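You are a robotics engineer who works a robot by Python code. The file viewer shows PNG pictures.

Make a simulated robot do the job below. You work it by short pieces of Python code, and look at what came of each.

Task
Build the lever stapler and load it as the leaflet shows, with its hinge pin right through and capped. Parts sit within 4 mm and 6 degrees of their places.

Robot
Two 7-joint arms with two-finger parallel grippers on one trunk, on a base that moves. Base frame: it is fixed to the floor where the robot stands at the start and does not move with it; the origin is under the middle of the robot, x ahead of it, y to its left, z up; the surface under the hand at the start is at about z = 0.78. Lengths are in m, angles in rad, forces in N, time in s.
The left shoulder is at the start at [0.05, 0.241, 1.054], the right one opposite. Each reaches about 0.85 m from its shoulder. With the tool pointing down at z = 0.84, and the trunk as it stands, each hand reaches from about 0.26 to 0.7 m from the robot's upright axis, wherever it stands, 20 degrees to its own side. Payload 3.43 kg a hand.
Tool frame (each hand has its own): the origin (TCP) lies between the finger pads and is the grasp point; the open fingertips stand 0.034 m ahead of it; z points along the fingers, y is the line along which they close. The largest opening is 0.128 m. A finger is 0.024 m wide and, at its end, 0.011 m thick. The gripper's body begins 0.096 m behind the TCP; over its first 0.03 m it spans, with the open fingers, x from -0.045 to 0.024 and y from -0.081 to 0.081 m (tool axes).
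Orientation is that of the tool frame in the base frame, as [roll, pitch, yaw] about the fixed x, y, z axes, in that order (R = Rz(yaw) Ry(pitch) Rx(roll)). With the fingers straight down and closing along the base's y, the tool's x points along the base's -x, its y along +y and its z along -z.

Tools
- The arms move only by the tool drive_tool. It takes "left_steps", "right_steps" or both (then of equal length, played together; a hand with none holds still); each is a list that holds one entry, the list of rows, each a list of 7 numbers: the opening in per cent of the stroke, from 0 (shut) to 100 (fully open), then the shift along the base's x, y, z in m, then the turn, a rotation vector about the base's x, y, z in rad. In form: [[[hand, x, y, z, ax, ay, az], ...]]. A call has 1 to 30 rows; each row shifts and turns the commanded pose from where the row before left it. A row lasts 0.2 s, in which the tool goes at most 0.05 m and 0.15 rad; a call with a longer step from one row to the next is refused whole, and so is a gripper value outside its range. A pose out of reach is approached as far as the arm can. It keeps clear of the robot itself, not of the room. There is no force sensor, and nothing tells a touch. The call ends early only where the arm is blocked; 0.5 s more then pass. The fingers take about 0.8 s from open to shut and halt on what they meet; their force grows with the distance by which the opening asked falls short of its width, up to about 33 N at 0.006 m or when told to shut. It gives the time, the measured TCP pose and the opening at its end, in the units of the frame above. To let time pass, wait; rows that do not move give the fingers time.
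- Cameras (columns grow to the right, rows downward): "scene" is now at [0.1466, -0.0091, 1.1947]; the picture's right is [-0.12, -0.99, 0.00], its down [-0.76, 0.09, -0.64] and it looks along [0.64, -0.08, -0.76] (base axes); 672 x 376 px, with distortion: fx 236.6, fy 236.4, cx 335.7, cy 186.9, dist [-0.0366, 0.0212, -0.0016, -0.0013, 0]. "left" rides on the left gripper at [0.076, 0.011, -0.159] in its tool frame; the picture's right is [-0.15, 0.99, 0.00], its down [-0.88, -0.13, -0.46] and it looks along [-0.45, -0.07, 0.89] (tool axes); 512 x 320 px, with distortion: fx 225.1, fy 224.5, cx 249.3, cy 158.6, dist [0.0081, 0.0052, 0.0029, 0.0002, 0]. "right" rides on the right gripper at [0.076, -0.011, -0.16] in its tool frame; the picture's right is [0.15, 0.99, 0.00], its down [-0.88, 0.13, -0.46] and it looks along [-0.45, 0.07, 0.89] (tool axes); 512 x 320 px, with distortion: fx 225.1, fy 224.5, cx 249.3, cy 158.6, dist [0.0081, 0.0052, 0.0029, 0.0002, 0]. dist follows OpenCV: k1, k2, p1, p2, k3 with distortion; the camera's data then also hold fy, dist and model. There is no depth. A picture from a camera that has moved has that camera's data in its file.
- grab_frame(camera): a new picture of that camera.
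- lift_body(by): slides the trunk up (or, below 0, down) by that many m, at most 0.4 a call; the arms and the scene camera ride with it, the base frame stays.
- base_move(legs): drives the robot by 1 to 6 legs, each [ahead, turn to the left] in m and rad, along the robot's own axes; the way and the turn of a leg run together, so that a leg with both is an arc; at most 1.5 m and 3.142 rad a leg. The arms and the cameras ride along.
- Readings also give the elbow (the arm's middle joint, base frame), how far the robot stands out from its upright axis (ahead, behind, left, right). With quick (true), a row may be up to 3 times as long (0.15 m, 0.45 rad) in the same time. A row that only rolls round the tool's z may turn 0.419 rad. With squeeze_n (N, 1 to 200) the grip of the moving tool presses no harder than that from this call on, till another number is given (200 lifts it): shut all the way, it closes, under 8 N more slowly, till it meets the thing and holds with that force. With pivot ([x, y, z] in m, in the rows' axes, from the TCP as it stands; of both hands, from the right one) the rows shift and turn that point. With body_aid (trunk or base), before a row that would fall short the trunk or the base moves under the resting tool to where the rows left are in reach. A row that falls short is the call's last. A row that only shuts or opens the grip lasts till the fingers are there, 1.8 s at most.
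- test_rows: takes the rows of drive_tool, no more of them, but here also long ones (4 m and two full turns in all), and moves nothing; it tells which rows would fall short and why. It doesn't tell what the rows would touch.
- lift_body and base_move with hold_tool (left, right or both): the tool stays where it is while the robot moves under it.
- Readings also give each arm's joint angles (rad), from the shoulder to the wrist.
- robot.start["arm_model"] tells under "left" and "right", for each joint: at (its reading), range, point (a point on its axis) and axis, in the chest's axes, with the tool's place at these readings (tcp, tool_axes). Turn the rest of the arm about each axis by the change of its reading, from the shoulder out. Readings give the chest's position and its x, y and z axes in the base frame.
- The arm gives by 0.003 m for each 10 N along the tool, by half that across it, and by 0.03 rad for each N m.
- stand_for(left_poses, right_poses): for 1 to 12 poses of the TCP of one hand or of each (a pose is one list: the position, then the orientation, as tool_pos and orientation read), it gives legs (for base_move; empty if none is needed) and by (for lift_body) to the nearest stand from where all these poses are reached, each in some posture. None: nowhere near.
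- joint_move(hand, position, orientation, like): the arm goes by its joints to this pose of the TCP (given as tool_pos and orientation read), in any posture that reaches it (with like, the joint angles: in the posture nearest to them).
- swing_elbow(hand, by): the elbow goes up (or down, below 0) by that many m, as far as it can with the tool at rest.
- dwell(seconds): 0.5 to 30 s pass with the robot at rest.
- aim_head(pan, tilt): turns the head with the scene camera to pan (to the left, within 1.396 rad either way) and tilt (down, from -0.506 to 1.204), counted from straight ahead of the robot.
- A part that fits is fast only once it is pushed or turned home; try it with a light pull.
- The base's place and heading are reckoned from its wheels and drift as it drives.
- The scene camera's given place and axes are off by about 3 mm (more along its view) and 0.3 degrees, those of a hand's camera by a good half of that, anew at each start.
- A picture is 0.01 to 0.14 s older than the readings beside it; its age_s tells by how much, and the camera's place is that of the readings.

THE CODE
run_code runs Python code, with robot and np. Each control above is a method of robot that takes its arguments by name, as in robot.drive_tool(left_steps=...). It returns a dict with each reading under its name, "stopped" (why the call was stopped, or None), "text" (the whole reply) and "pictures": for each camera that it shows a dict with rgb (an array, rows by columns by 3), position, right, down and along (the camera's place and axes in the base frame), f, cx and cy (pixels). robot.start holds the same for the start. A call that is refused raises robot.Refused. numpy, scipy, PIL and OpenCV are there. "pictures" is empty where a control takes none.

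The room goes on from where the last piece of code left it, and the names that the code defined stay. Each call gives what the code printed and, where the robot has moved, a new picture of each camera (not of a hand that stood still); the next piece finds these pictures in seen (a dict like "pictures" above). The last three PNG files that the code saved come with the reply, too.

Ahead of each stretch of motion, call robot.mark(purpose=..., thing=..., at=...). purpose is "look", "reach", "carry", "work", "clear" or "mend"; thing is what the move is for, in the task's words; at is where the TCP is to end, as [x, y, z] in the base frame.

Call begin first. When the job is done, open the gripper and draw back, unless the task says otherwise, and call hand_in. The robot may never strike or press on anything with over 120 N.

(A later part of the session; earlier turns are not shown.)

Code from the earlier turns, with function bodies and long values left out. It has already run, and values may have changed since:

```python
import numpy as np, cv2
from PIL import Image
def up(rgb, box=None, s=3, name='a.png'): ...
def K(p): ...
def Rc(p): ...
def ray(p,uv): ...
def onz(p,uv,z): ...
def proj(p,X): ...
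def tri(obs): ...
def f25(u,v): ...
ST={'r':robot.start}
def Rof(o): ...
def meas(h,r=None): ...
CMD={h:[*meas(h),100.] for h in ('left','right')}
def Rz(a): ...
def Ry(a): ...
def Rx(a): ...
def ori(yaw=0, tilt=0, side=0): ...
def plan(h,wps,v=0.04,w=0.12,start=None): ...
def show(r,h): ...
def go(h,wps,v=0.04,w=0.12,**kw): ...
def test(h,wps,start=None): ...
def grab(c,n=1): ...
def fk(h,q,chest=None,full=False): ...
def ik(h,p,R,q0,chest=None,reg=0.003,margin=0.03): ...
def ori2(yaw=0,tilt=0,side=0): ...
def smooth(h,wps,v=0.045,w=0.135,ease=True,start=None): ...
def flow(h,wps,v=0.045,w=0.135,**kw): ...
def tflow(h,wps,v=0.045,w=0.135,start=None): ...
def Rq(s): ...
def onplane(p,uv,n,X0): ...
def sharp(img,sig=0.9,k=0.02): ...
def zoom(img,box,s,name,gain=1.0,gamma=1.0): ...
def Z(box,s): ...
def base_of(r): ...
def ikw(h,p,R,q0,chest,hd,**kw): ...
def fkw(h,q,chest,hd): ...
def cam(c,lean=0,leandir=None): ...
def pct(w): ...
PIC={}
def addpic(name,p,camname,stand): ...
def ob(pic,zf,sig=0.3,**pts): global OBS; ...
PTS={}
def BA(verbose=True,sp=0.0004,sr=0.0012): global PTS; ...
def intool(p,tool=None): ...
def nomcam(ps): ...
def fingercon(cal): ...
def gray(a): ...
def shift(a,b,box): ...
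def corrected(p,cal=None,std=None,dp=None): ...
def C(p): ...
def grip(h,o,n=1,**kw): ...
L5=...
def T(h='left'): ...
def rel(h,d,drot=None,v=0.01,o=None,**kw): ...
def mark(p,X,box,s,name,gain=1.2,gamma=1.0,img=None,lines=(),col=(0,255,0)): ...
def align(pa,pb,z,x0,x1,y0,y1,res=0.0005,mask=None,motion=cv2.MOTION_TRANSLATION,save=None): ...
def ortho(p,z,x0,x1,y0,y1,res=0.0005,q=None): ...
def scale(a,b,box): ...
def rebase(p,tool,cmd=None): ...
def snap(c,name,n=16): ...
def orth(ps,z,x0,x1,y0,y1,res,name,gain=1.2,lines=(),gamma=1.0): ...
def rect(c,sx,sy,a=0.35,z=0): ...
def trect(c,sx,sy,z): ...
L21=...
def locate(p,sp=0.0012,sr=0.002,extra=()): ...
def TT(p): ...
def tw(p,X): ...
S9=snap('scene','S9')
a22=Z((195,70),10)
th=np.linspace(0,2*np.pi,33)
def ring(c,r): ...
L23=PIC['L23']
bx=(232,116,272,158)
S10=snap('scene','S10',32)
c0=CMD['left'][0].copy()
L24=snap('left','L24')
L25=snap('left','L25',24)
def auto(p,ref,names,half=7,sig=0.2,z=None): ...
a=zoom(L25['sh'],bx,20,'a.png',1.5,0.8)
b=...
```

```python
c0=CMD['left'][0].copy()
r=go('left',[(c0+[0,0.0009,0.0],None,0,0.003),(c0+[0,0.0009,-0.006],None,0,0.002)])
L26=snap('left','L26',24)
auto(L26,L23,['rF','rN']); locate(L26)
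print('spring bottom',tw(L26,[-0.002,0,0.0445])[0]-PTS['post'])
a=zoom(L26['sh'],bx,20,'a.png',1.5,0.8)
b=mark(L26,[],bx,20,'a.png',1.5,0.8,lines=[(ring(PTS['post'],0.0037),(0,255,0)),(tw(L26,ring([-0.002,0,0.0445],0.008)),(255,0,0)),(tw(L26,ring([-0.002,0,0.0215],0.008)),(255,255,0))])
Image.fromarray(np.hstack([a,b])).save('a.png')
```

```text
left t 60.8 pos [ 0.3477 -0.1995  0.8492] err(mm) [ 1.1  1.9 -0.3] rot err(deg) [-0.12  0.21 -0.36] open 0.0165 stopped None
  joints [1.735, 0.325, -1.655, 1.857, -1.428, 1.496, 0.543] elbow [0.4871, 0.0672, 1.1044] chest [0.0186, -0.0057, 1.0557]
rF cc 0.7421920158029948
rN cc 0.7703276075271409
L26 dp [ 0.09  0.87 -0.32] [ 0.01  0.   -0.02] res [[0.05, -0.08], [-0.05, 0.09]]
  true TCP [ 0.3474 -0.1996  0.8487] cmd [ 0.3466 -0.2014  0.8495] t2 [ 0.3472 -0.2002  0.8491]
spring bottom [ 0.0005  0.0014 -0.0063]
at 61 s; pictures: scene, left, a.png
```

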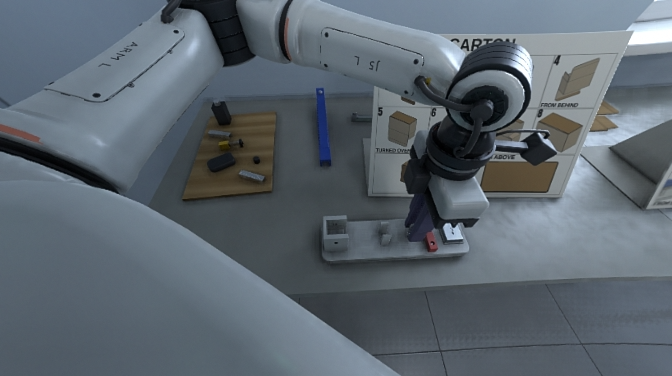

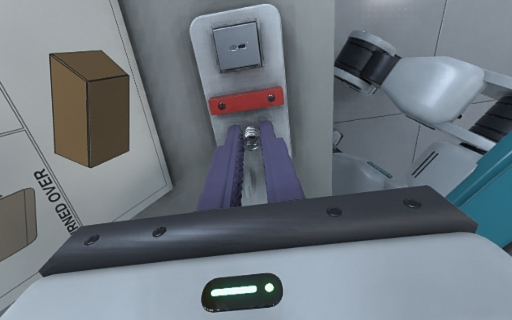

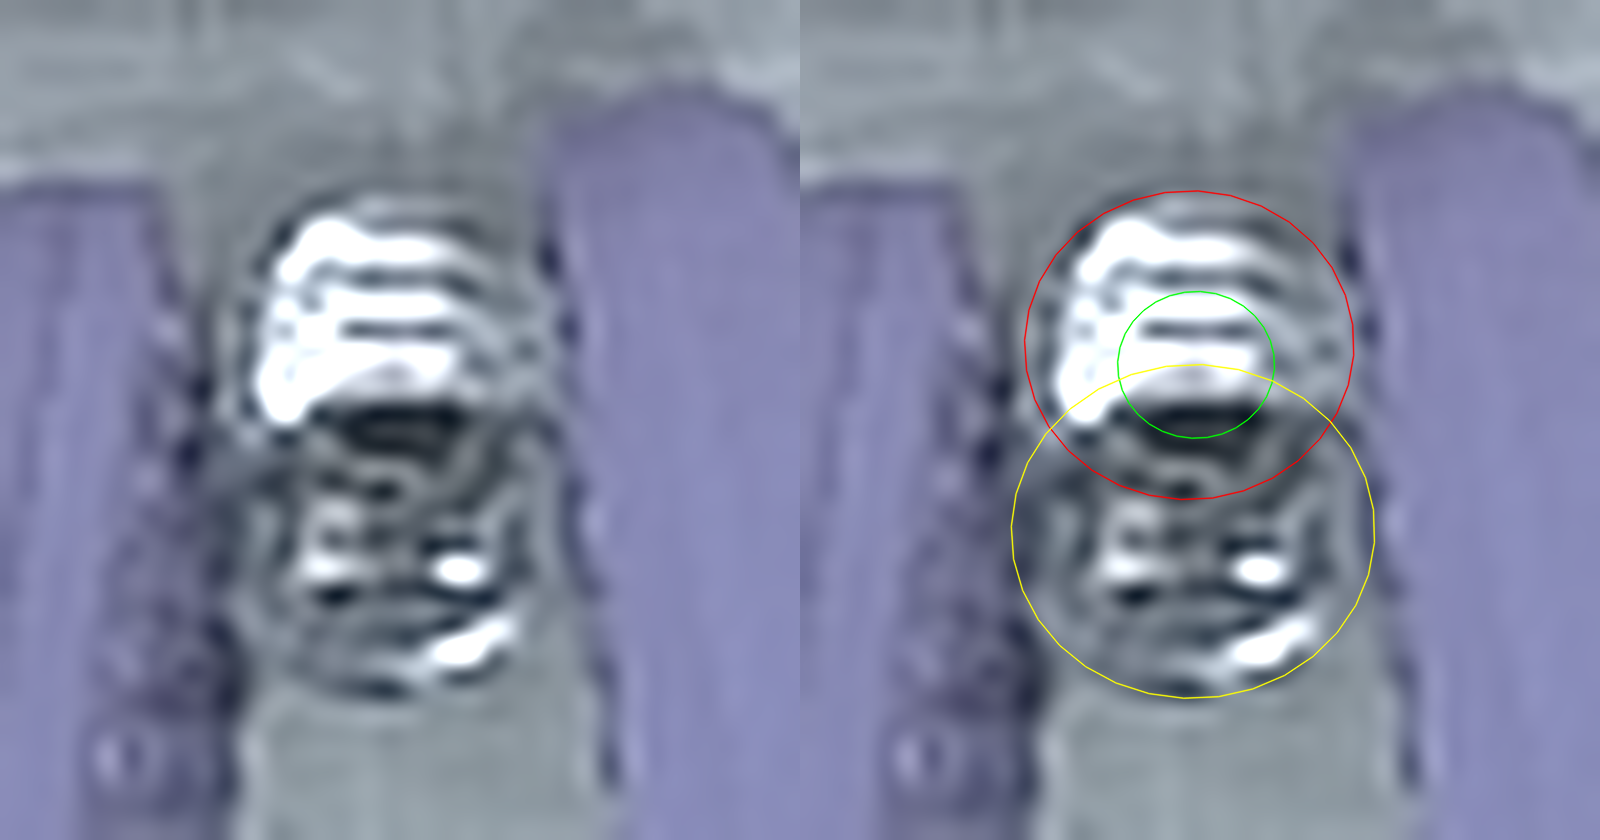

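```python
robot.mark(purpose="carry", thing="spring", at=[0.3472,-0.2,0.8405])
r=rel('left',[0,0,-0.011],v=0.004)
L27=snap('left','L27',24)
auto(L27,L23,['rF','rN']); locate(L27)
print('spring bottom',tw(L27,[-0.002,0,0.0445])[0]-PTS['post'])
mark(L27,[PTS[k] for k in ('post','rN','rF')],(195,70,315,180),10,'a.png',1.2,1.0)
```

```text
left t 61.7 pos [ 0.3464 -0.2004  0.8382] err(mm) [-0.2  1.  -0.3] rot err(deg) [-0.    0.21 -0.48] open 0.0165 stopped None
  joints [1.719, 0.321, -1.667, 1.855, -1.447, 1.484, 0.545] elbow [0.4858, 0.0658, 1.0989] chest [0.0185, -0.0053, 1.0557]
rN cc 0.7921316049339376
L27 dp [0.59 0.98 0.28] [ 0.    0.   -0.03] res [[-0.02, -0.09], [0.01, 0.11]]
  true TCP [ 0.3473 -0.1999  0.8383] cmd [ 0.3466 -0.2014  0.8385] t2 [ 0.3473 -0.2013  0.8388]
spring bottom [ 0.0003  0.0011 -0.0167]
at 62 s; pictures: scene, left, a.png
```

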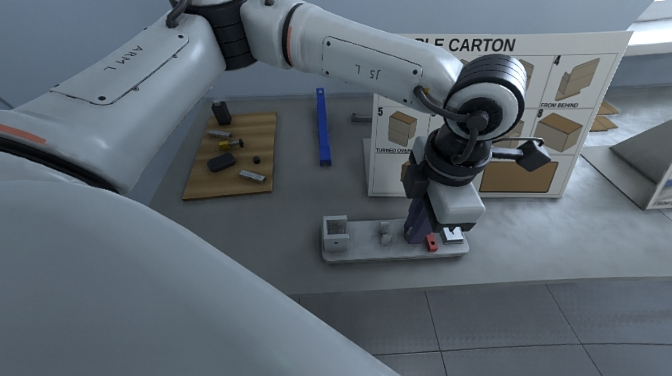

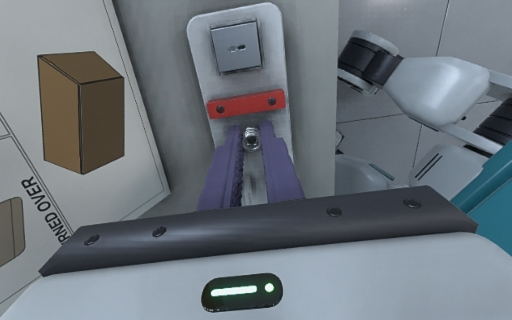

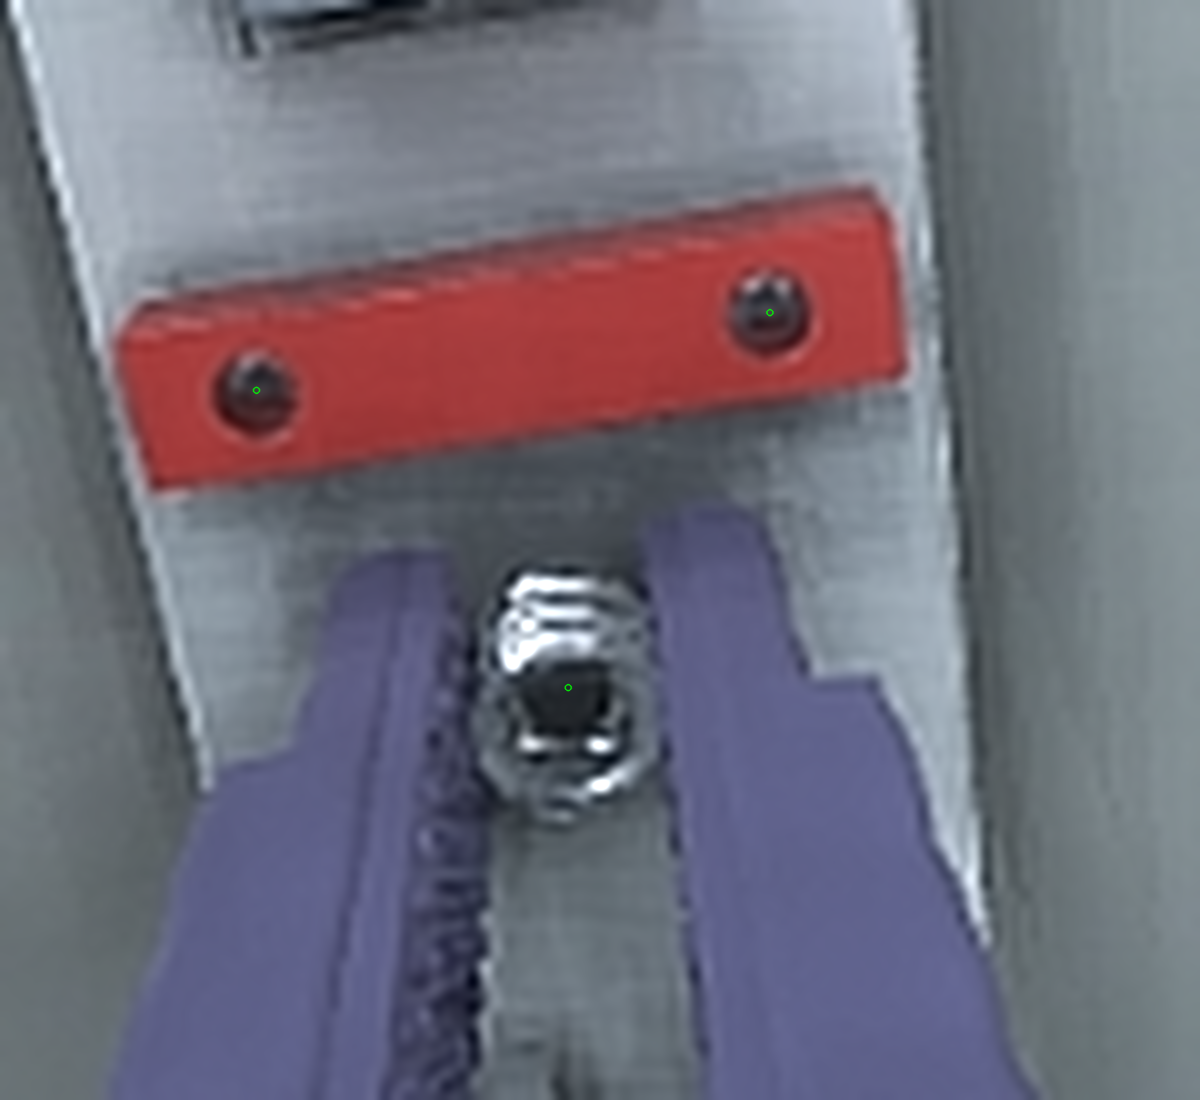

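```python
def chest(): 
    r=ST['r']; return np.array(r['chest position']),r['robot x, y, heading'][2]
LEAF=np.array([[0.453,-0.135,0.78],[0.60,-0.141,1.047],[0.575,-0.565,1.047],[0.429,-0.56,0.78]])
uu,vv=np.meshgrid(np.linspace(0,1,40),np.linspace(0,1,50)); uu=uu.reshape(-1,1);vv=vv.reshape(-1,1)
LP=(LEAF[0]*(1-uu)+LEAF[1]*uu)*(1-vv)+(LEAF[3]*(1-uu)+LEAF[2]*uu)*vv
from scipy.spatial import cKDTree
LT=cKDTree(LP)
def spheres(p,R,pts,op=0.03):
    S=[]
    for z in (0.03,0.0,-0.03,-0.06):
        for s in (-1,1): S.append((p+R@[0,s*(op/2+0.008),z],0.015,'finger'))
    for y in (-0.055,0,0.055):
        for z in (-0.12,-0.15): S.append((p+R@[-0.01,y,z],0.04,'body'))
    S+= [(p+R@[0.085,0,-0.165],0.035,'cam'),(p+R@[0,0,-0.19],0.05,'flange'),(p+R@[0,0,-0.236],0.065,'wrist')]
    for s in np.linspace(0,1,7): S.append((pts[3]*(1-s)+pts[5]*s,0.055,'forearm'))
    return S
def clear(h,wps,start=None,q=None,verbose=False):
    ch,hd=chest(); q=ST['r'][h+'_joint angles'] if q is None else q; worst=(9,); low=(9,)
    for i,(p,R,o,_) in enumerate(smooth(h,wps,start=start)):
        q,e1,e2=ikw(h,p,R,q,ch,hd,margin=0.02); pts=fkw(h,q,ch,hd)[2]
        S=spheres(p,R,pts,o*0.00128); d=[(LT.query(c)[0]-rr,n,i) for c,rr,n in S]; worst=min(worst,min(d))
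        low=min(low,min((c[2]-rr,n,i) for c,rr,n in S if n!='finger'))
        if verbose or e1>0.002: print(i,p,np.round(q,2),round(e1,4),round(min(d)[0],3),min(d)[1])
    print('leaflet clearance',worst,'lowest',low,'q end',np.round(q,2),'elbow',pts[3]); return q
pm=np.array([0.724,-0.135,0.885]); Rm_=cam(86,25,-94)
W=[((0.348,-0.198,0.885),None,pct(0.03)),((0.42,-0.05,0.94),cam(-45),pct(0.05)),((0.58,0.0,0.94),cam(20),pct(0.05)),((0.70,-0.05,0.93),cam(70,15,-94),pct(0.05)),(pm,Rm_,pct(0.05))]
q=clear('left',W); t=tflow('left',W)
q=clear('left',[((0.724,-0.19,0.817),Rm_,30)],start=[pm,Rm_,30],q=q)
ch,hd=chest()
for dz in (0,0.05,0.1):
    qq,e1,e2=ikw('left',(0.3467,-0.209,0.855),cam(-89.65,25,90.35),[1.8,0.3,-1.6,1.6,-1.4,1.9,0.5],ch+[0,0,dz],hd); print(dz,np.round(qq,2),e1,e2)
```

```text
leaflet clearance (0.04753638284491057, 'body', 15) lowest (np.float64(0.9448085827604603), 'body', 0) q end [ 1.69  0.63 -1.66  0.82 -1.15  1.33  2.25] elbow [0.5038 0.1609 1.0839]
26 rows
every row is in reach
leaflet clearance (0.0577849989525056, 'body', 0) lowest (np.float64(0.8899831170618049), 'body', 1) q end [ 1.55  0.43 -1.66  0.59 -1.14  1.24  2.17] elbow [0.4974 0.0979 1.0492]
0 [ 1.65 -0.   -1.63  1.36 -1.31  1.93  0.41] 2.2276331273213927e-05 0.00013642218651847441
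0.05 [ 1.57 -0.01 -1.69  1.35 -1.38  1.86  0.4 ] 2.4193879272242947e-05 0.00013388535540240443
0.1 [ 1.49 -0.02 -1.75  1.32 -1.45  1.79  0.38] 2.9104942556361883e-05 0.00014373669324086832
at 62 s; pictures: scene
```

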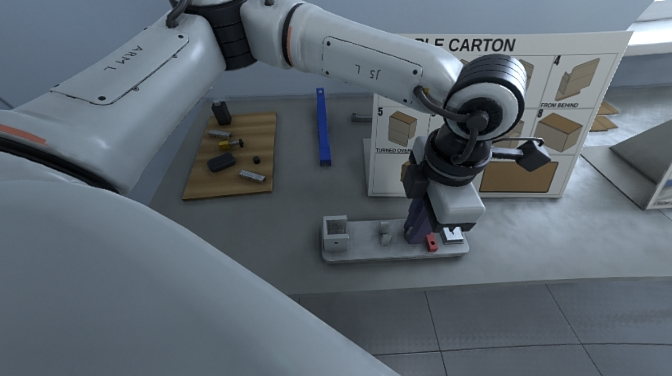

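```python
robot.mark(purpose="clear", thing="spring", at=[0.348,-0.198,0.885])
r=go('left',[(CMD['left'][0]+[0,0,0.001],None,pct(0.028)),(None,None,None)])
W=[((0.3468,-0.2005,0.885),None,pct(0.028)),((0.42,-0.05,0.94),cam(-45),pct(0.06)),((0.58,0.0,0.94),cam(20),pct(0.06)),((0.70,-0.05,0.93),cam(70,15,-94),pct(0.06)),(pm,Rm_,pct(0.06))]
robot.mark(purpose="reach", thing="magazine", at=[0.724,-0.19,0.817])
r=flow('left',W)
L28=snap('left','L28'); S11=snap('scene','S11')
zoom(L28['sh'],(130,20,390,220),6,'a.png',1.5,0.85)
zoom(S11['sh'],(315,205,480,270),9,'b.png',1.3,1.0)
```

```text
left t 62.5 pos [ 0.3476 -0.2028  0.8405] err(mm) [ 1.  -1.4  1. ] rot err(deg) [-0.    0.21  0.04] open 0.0281 stopped None
  joints [1.742, 0.316, -1.684, 1.852, -1.426, 1.468, 0.55] elbow [0.4835, 0.0636, 1.1032] chest [0.0181, -0.0052, 1.0531]
left t 68.1 pos [ 0.7261 -0.1345  0.883 ] err(mm) [ 2.1  0.5 -2. ] rot err(deg) [0.02 0.03 0.04] open 0.0603 stopped None
  joints [1.695, 0.637, -1.686, 0.824, -1.133, 1.328, 2.246] elbow [0.5056, 0.16, 1.0829] chest [0.0192, -0.0051, 1.0531]
at 68 s; pictures: scene, left, a.png, b.png
```

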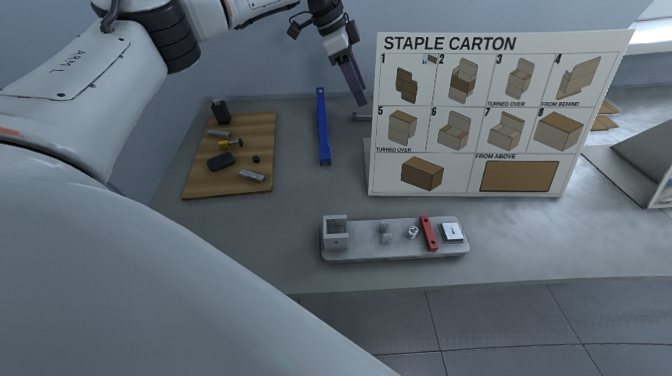

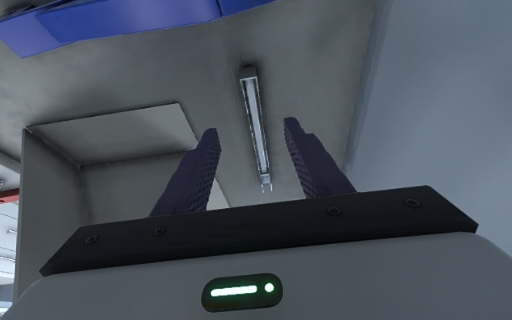

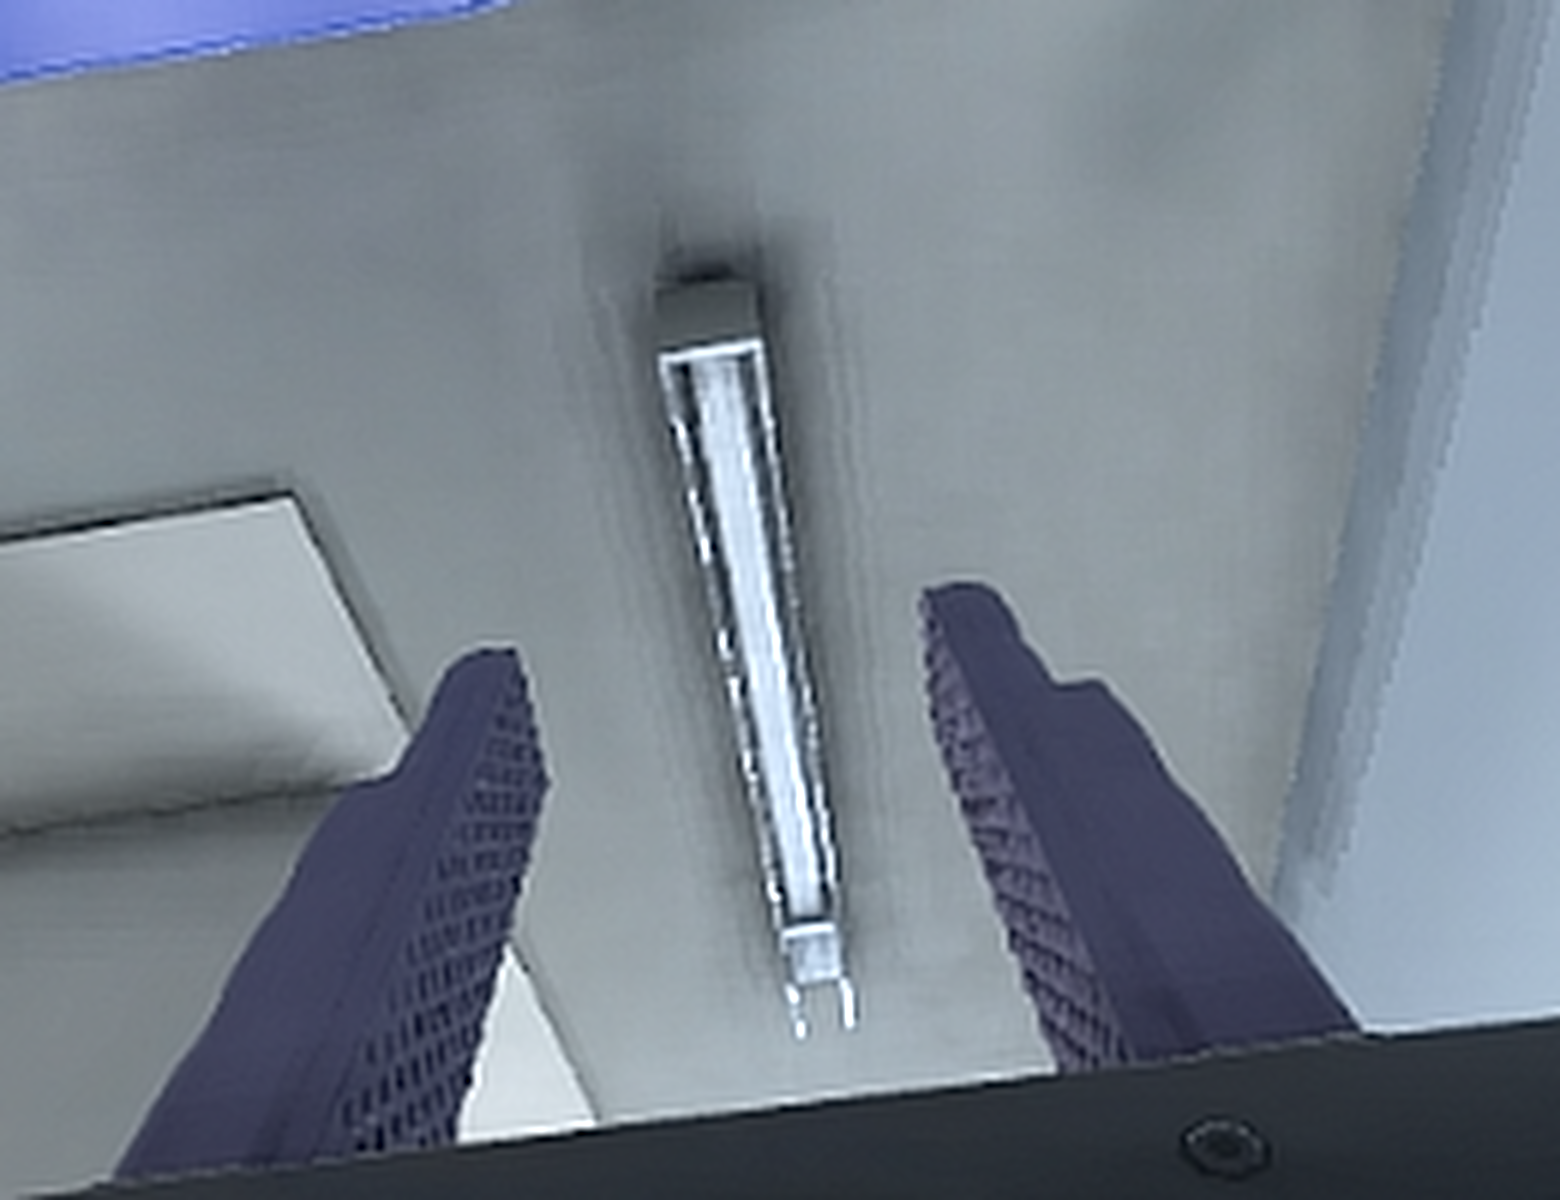

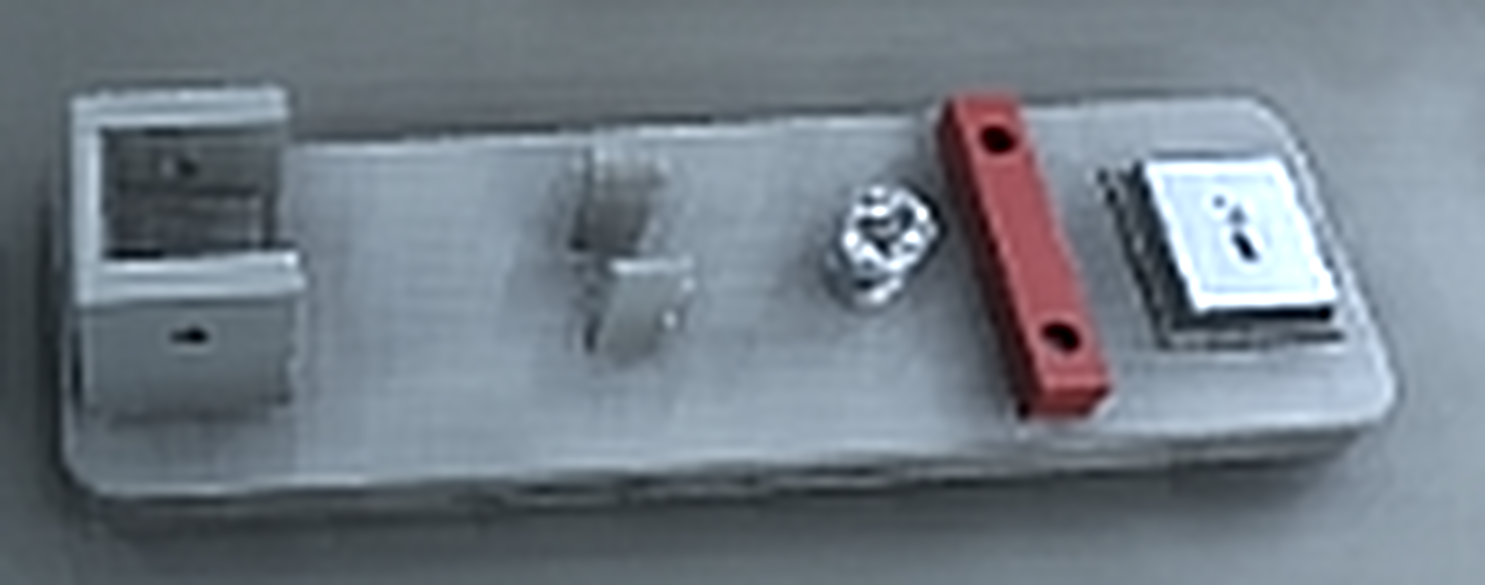

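```python
a28=Z((130,20),6); q=C(L28)
nb=[onz(q,a28(*uv),0.78) for uv in [(657,291),(757,280)]]; print('nose bottom',nb,np.linalg.norm(nb[0]-nb[1]))
nt=[onplane(q,a28(*uv),(0,1,0),nb[i]) for i,uv in enumerate([(660,353),(765,341)])]; print('nose top',nt)
for z in (0.79,0.795,0.8,0.805):
    print(z,[onz(q,a28(*uv),z) for uv in [(795,1037),(857,1030),(778,930),(838,925)]])
print('foot',onz(q,a28(292,495),0.783))
zoom(L28['sh'],(245,160,290,200),22,'a.png',1.2,1.0)
zoom(L28['sh'],(230,55,275,110),20,'b.png',1.7,0.8)
zoom(S11['sh'],(305,80,380,170),12,'c.png',1.5,0.9)
```

```text
nose bottom [array([ 0.7229, -0.1228,  0.78  ]), array([ 0.7401, -0.1249,  0.78  ])] 0.017293865531701612
nose top [array([ 0.7227, -0.1228,  0.7988]), array([ 0.7399, -0.1249,  0.7986])]
0.79 [array([ 0.7065, -0.371 ,  0.79  ]), array([ 0.7258, -0.3726,  0.79  ]), array([ 0.7115, -0.31  ,  0.79  ]), array([ 0.7279, -0.3124,  0.79  ])]
0.795 [array([ 0.7074, -0.362 ,  0.795 ]), array([ 0.7263, -0.3636,  0.795 ]), array([ 0.7123, -0.3025,  0.795 ]), array([ 0.7283, -0.3048,  0.795 ])]
0.8 [array([ 0.7084, -0.353 ,  0.8   ]), array([ 0.7268, -0.3546,  0.8   ]), array([ 0.7131, -0.295 ,  0.8   ]), array([ 0.7288, -0.2973,  0.8   ])]
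0.805 [array([ 0.7093, -0.344 ,  0.805 ]), array([ 0.7273, -0.3455,  0.805 ]), array([ 0.7139, -0.2874,  0.805 ]), array([ 0.7292, -0.2897,  0.805 ])]
foot [ 0.6458 -0.1453  0.783 ]
at 68 s; pictures: a.png, b.png, c.png
```

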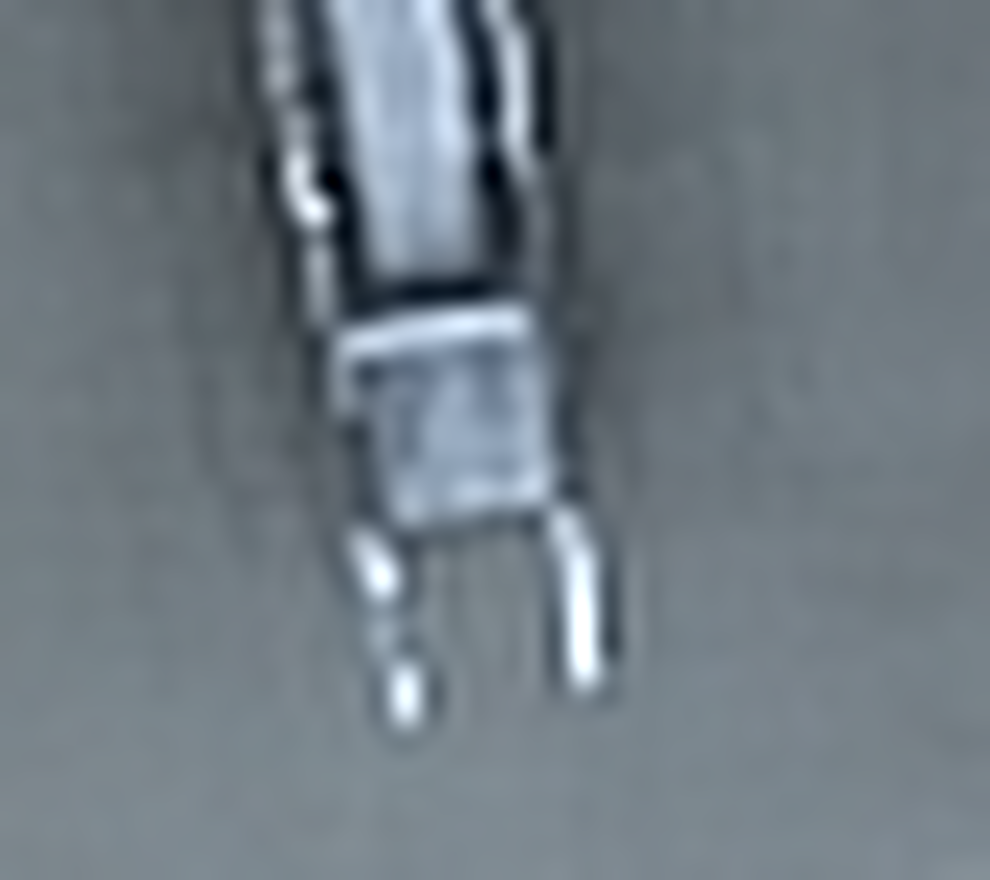

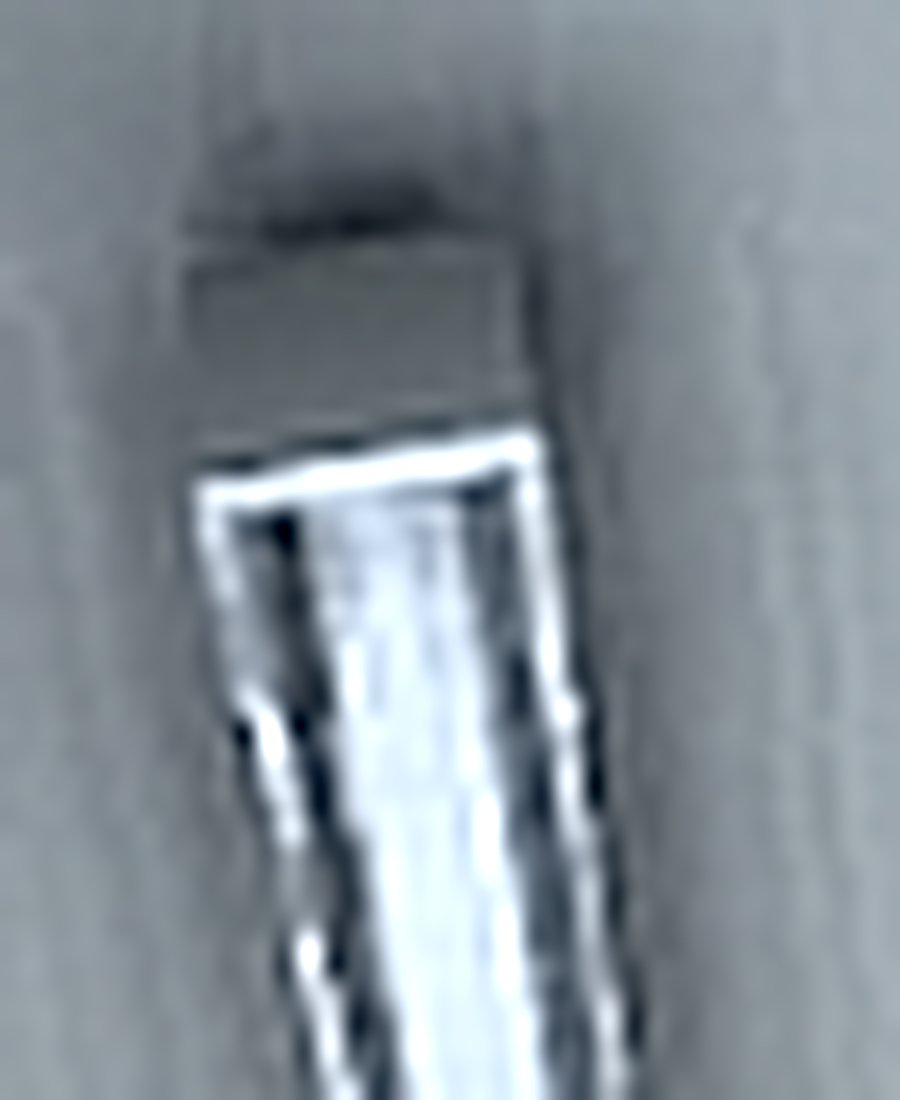

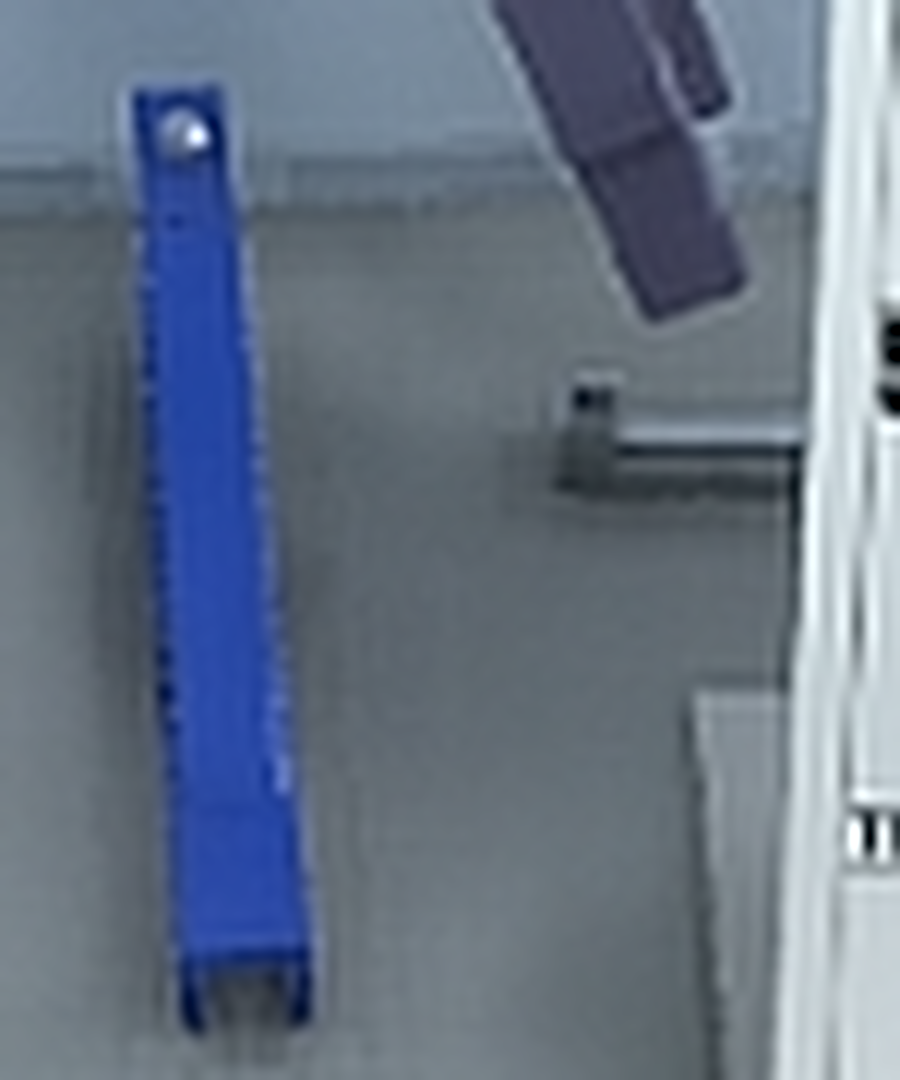

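```python
Rg=cam(86.5,25,-93.5); tip=np.array([0.7265,-0.196,0.790]); pgm=tip-0.034*Rg[:,2]; print(pgm)
W=[(pgm-0.025*Rg[:,2],Rg,pct(0.036)),(pgm,Rg,pct(0.036))]
t=tflow('left',W,v=0.015)
r=flow('left',W,v=0.015)
L29=snap('left','L29',24)
zoom(L29['sh'],(190,40,330,215),7,'a.png',1.6,0.8)
```

```text
[ 0.7274 -0.1817  0.8208]
7 rows
every row is in reach
left t 69.9 pos [ 0.7285 -0.18    0.82  ] err(mm) [ 1.1  1.7 -0.8] rot err(deg) [ 0.01 -0.08 -0.12] open 0.0363 stopped None
  joints [1.569, 0.468, -1.677, 0.621, -1.131, 1.239, 2.182] elbow [0.5015, 0.1108, 1.0514] chest [0.0192, -0.0051, 1.053]
at 70 s; pictures: scene, left, a.png
```

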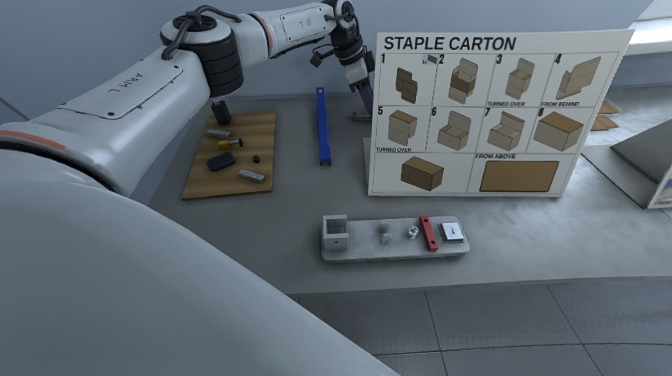

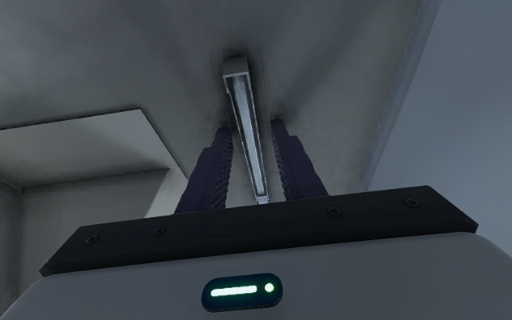

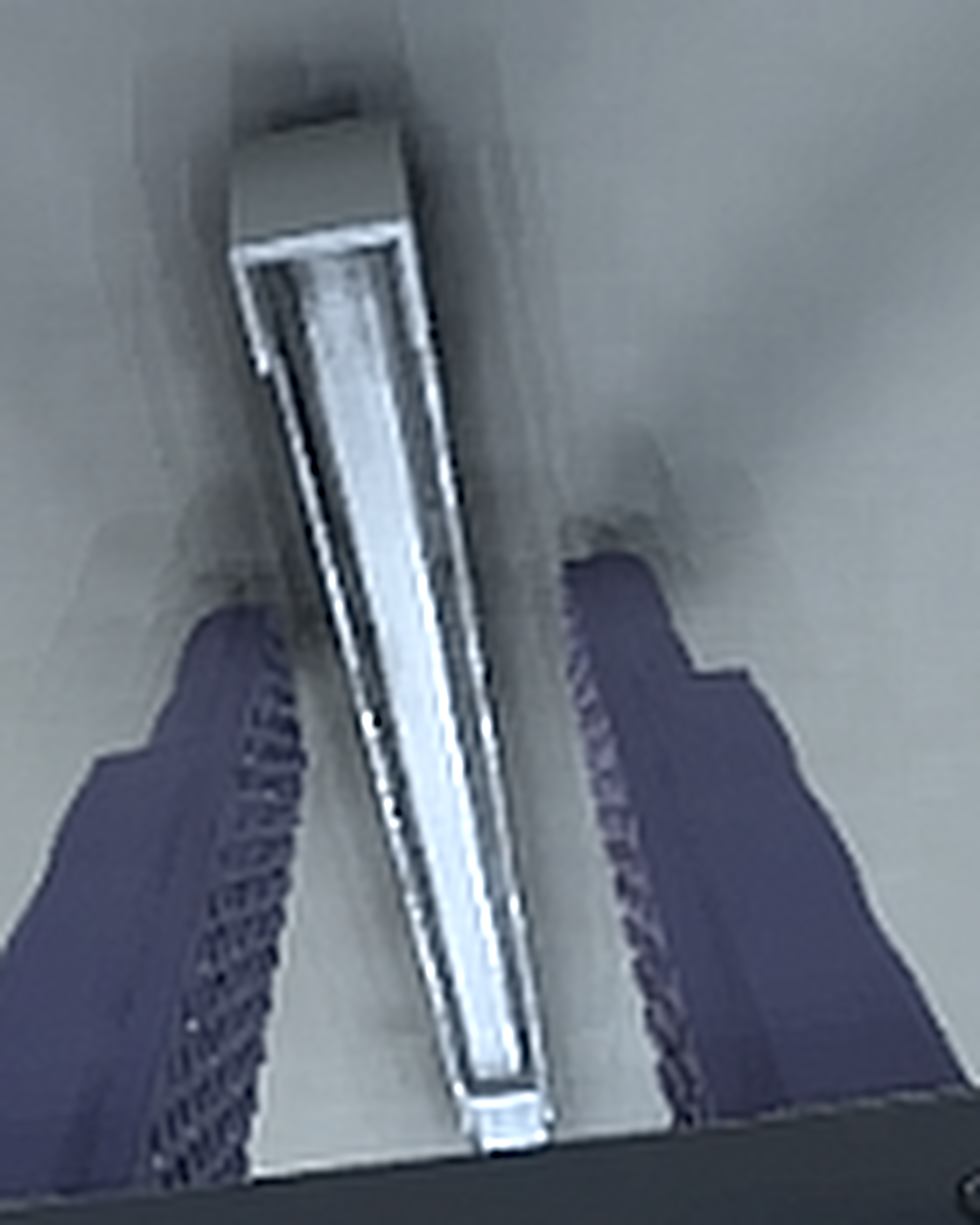

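```python
a29=Z((190,40),7); za=Z((245,160),22); zb=Z((230,55),20)
M={}
for n,(u,v) in dict(ntL=(zb(195,480),a29(230,250)),ntR=(zb(540,428),a29(412,218)),nbL=(zb(183,262),a29(232,142)),nbR=(zb(523,228),a29(398,115)),cw=(za(435,328),a29(505,1100)),nsL=(zb(232,650),a29(262,375))).items():
    X,e=tri([(C(L28),u),(C(L29),v)]); M[n]=X; print(n,X,e)
for z in (0.787,0.79,0.793):
    print(z)
    for p,f,pts in ((L28,a28,[(703,540),(762,850),(783,500),(829,860)]),(L29,a29,[(310,520),(432,1000),(452,500),(530,1000)])):
        print('  ',[onz(C(p),f(*uv),z)[:2] for uv in pts])
print(L28['tool'][0],L28['t2'],L29['tool'][0],L29['t2'])
```

```text
ntL [ 0.7225 -0.1211  0.8033] [array([-0.19,  1.07]), array([ 0.25, -1.64])]
ntR [ 0.7387 -0.1292  0.7918] [array([-0.44,  0.65]), array([ 0.65, -0.98])]
nbL [ 0.7215 -0.1251  0.7766] [array([-0.44,  1.01]), array([ 0.62, -1.5 ])]
nbR [ 0.7393 -0.1232  0.7832] [array([-0.71,  0.69]), array([ 1.05, -1.03])]
cw [ 0.7208 -0.2971  0.7998] [array([-0.05, -0.  ]), array([0.06, 0.  ])]
nsL [ 0.7259 -0.115   0.8291] [array([1.14, 2.65]), array([-1.91, -4.26])]
0.787
   [array([ 0.7199, -0.1725]), array([ 0.7132, -0.2765]), array([ 0.737 , -0.1668]), array([ 0.7295, -0.2858])]
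   [array([ 0.718 , -0.1686]), array([ 0.7115, -0.2806]), array([ 0.7352, -0.1698]), array([ 0.7283, -0.2857])]
0.79
   [array([ 0.7203, -0.1701]), array([ 0.7137, -0.2725]), array([ 0.7371, -0.1644]), array([ 0.7297, -0.2817])]
   [array([ 0.7186, -0.1661]), array([ 0.7122, -0.2758]), array([ 0.7354, -0.1673]), array([ 0.7286, -0.2808])]
0.793
   [array([ 0.7207, -0.1676]), array([ 0.7141, -0.2685]), array([ 0.7372, -0.162 ]), array([ 0.7299, -0.2776])]
   [array([ 0.7191, -0.1635]), array([ 0.7129, -0.2709]), array([ 0.7357, -0.1647]), array([ 0.729 , -0.2759])]
[ 0.7261 -0.1345  0.883 ] [ 0.7256 -0.1356  0.884 ] [ 0.7281 -0.1808  0.8201] [ 0.7295 -0.1815  0.8202]
at 70 s; pictures: none, as the robot has not moved
```

```python
r=go('left',[(CMD['left'][0]+[-0.0017,0,-0.0015],None,pct(0.028)),(None,None,0)],squeeze_n=200)
if r['left_opening']>0.02: r=grip('left',0)
L30=snap('left','L30',24)
zoom(L30['sh'],(190,40,330,215),7,'a.png',1.6,0.8)
r0=r
pg0=CMD['left'][0].copy()
robot.mark(purpose="carry", thing="magazine", at=[0.3467,-0.221,0.856])
r=go('left',[(pg0+[0,0.002,0.010],None,0,0.005),(pg0+[0.002,0.02,0.04],None,0,0.02)])
L31=snap('left','L31',24)
zoom(L31['sh'],(190,40,330,215),7,'b.png',1.6,0.8)
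```

```text
left t 70.8 pos [ 0.7267 -0.182   0.8181] err(mm) [ 1.  -0.3 -1.2] rot err(deg) [ 0.01 -0.08 -0.12] open 0.0163 stopped None
  joints [1.569, 0.475, -1.681, 0.642, -1.133, 1.232, 2.194] elbow [0.501, 0.1104, 1.05] chest [0.0192, -0.0051, 1.053]
left t 72.3 pos [ 0.7281 -0.1612  0.859 ] err(mm) [ 0.4  0.5 -0.3] rot err(deg) [ 0.07 -0.14 -0.09] open 0.0163 stopped None
  joints [1.641, 0.548, -1.679, 0.724, -1.138, 1.292, 2.227] elbow [0.5023, 0.1302, 1.0695] chest [0.0193, -0.0051, 1.053]
at 72 s; pictures: scene, left, a.png, b.png
```

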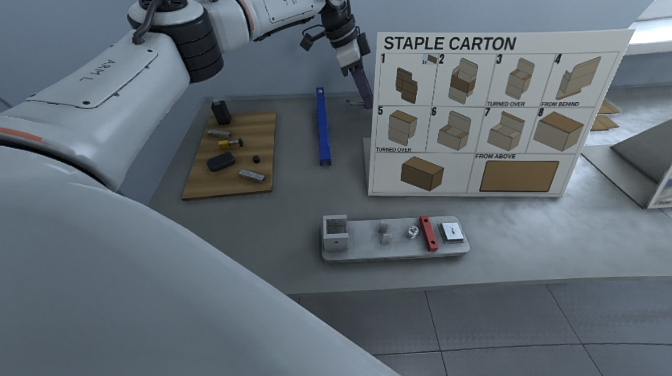

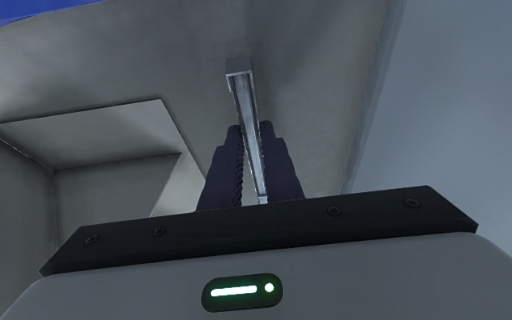

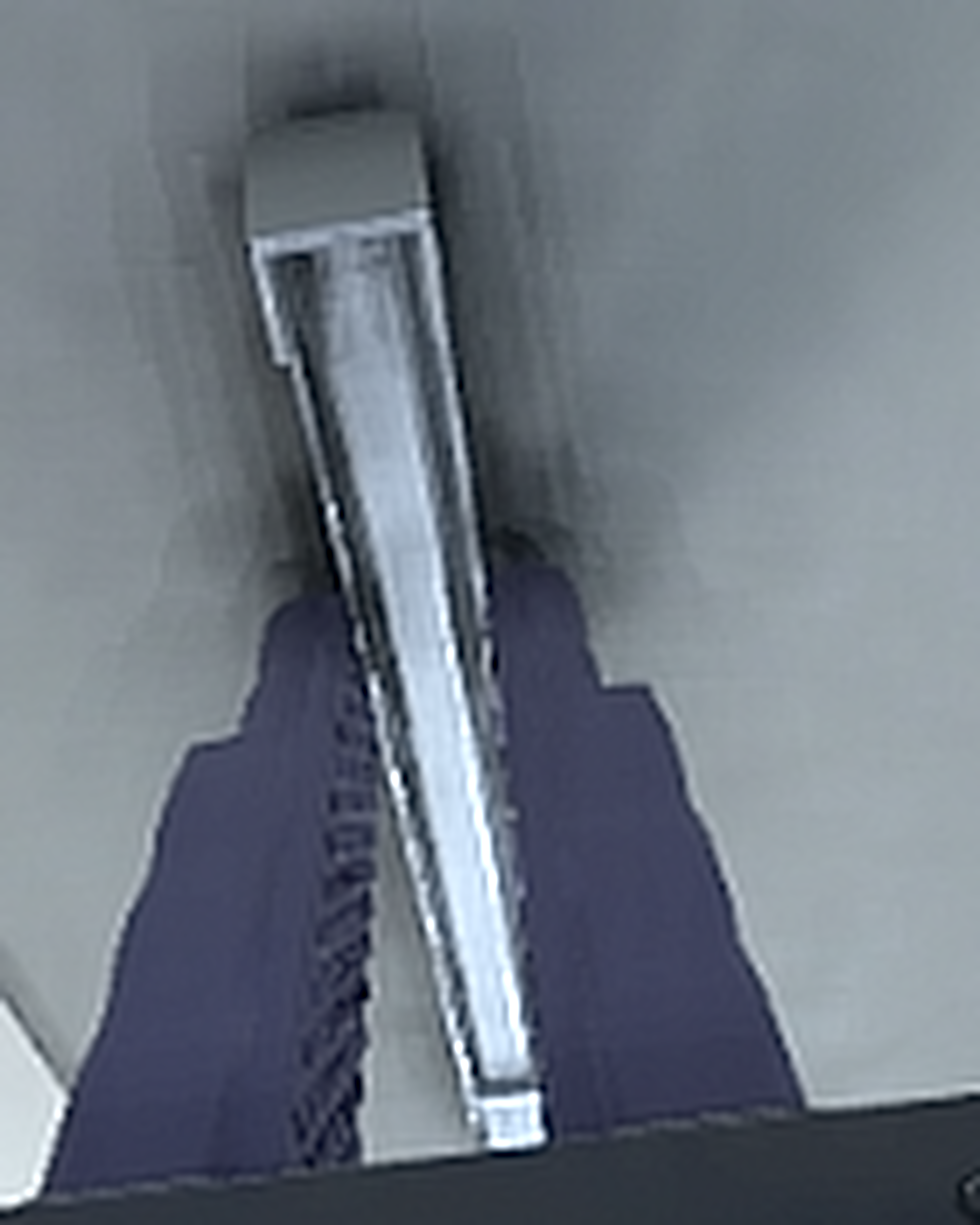

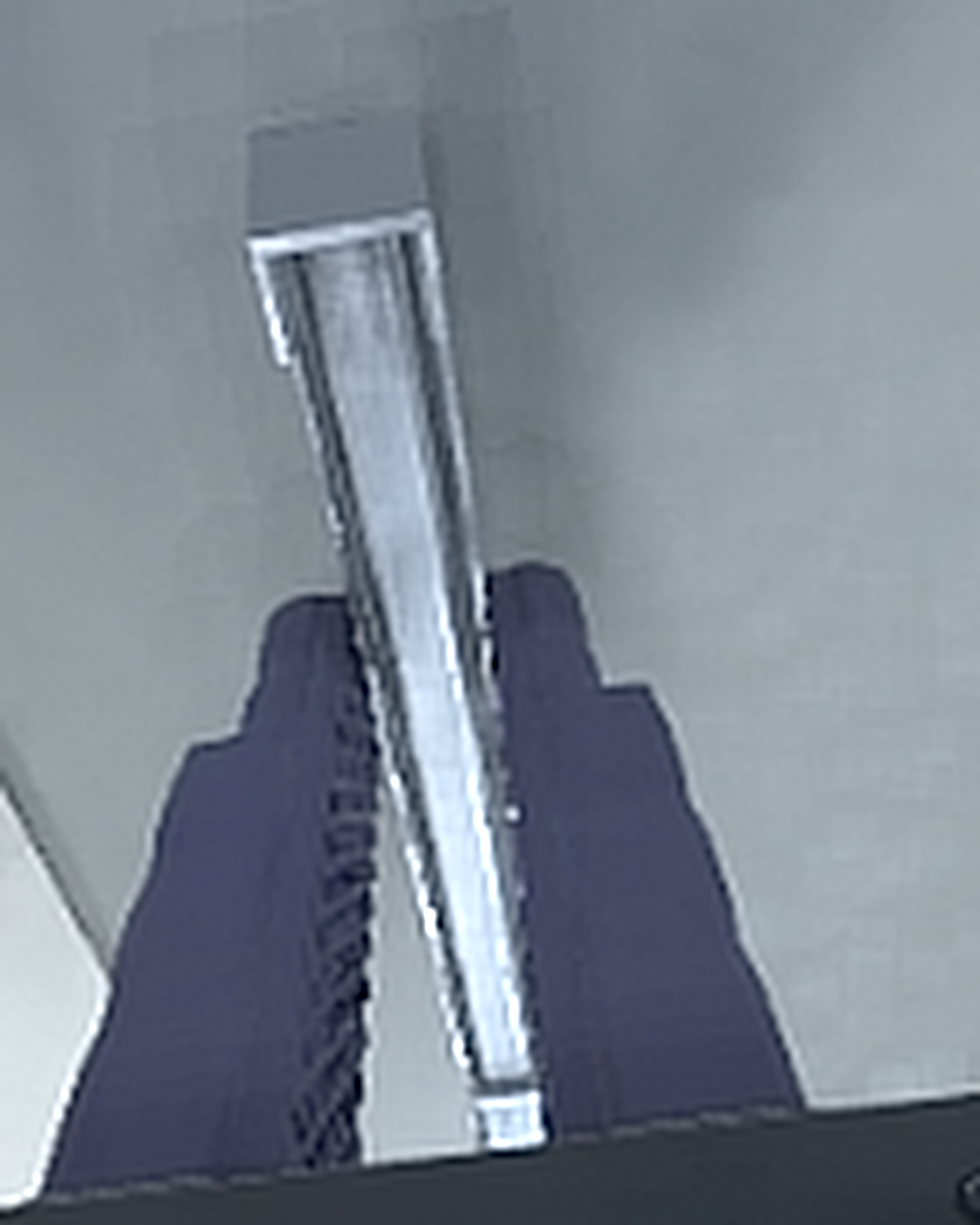

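```python
def mR(c): return cam(c,25,c+180)
W=[((0.725,-0.09,0.925),mR(84),0),((0.70,0.04,0.945),mR(45),0),((0.59,0.09,0.945),mR(0),0),((0.46,0.07,0.945),mR(-45),0),((0.37,-0.04,0.935),mR(-85),0),((0.349,-0.17,0.92),mR(-89.65),0),((0.3465,-0.228,0.893),mR(-89.65),0)]
q=clear('left',W)
tg,Rg0=TT(L30); ax=np.array([np.cos(np.radians(-93.4)),np.sin(np.radians(-93.4)),0])
tail=Rg0.T@(ax*0.175+[0,0,-0.03]); nose=Rg0.T@(-ax*0.06+[0,0,-0.03])
print(min((LT.query(p+R@(tail*s+nose*(1-s)))[0],i) for i,(p,R,o,_) in enumerate(smooth('left',W)) for s in np.linspace(0,1,6)))
t=tflow('left',W)
```

```text
leaflet clearance (0.05825435216225878, 'body', 0) lowest (np.float64(0.9519028872813259), 'body', 0) q end [ 1.85 -0.09 -1.78  1.24 -1.1   1.87  0.31] elbow [ 0.4154 -0.0363  1.135 ]
(0.06736930414763696, 6)
30 rows
every row is in reach
at 72 s; pictures: scene
```

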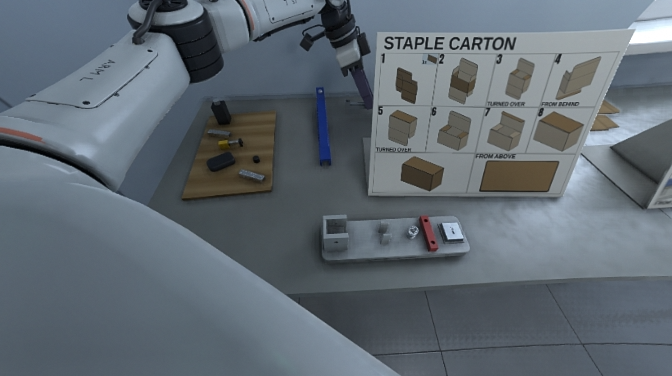

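```python
r=flow('left',W)
L32=snap('left','L32',24); S12=snap('scene','S12',32)
zoom(L32['sh'],(180,20,330,215),6,'a.png',1.2,1.0)
zoom(S12['sh'],(315,180,490,270),9,'b.png',1.4,0.9)
```

```text
left t 78.9 pos [ 0.3492 -0.2279  0.8922] err(mm) [ 2.7  0.1 -0.8] rot err(deg) [-0.14  0.45  0.02] open 0.0163 stopped None
  joints [1.895, -0.087, -1.843, 1.237, -1.04, 1.826, 0.278] elbow [0.4105, -0.0373, 1.1487] chest [0.0192, -0.0051, 1.0534]
at 79 s; pictures: scene, left, a.png, b.png
```

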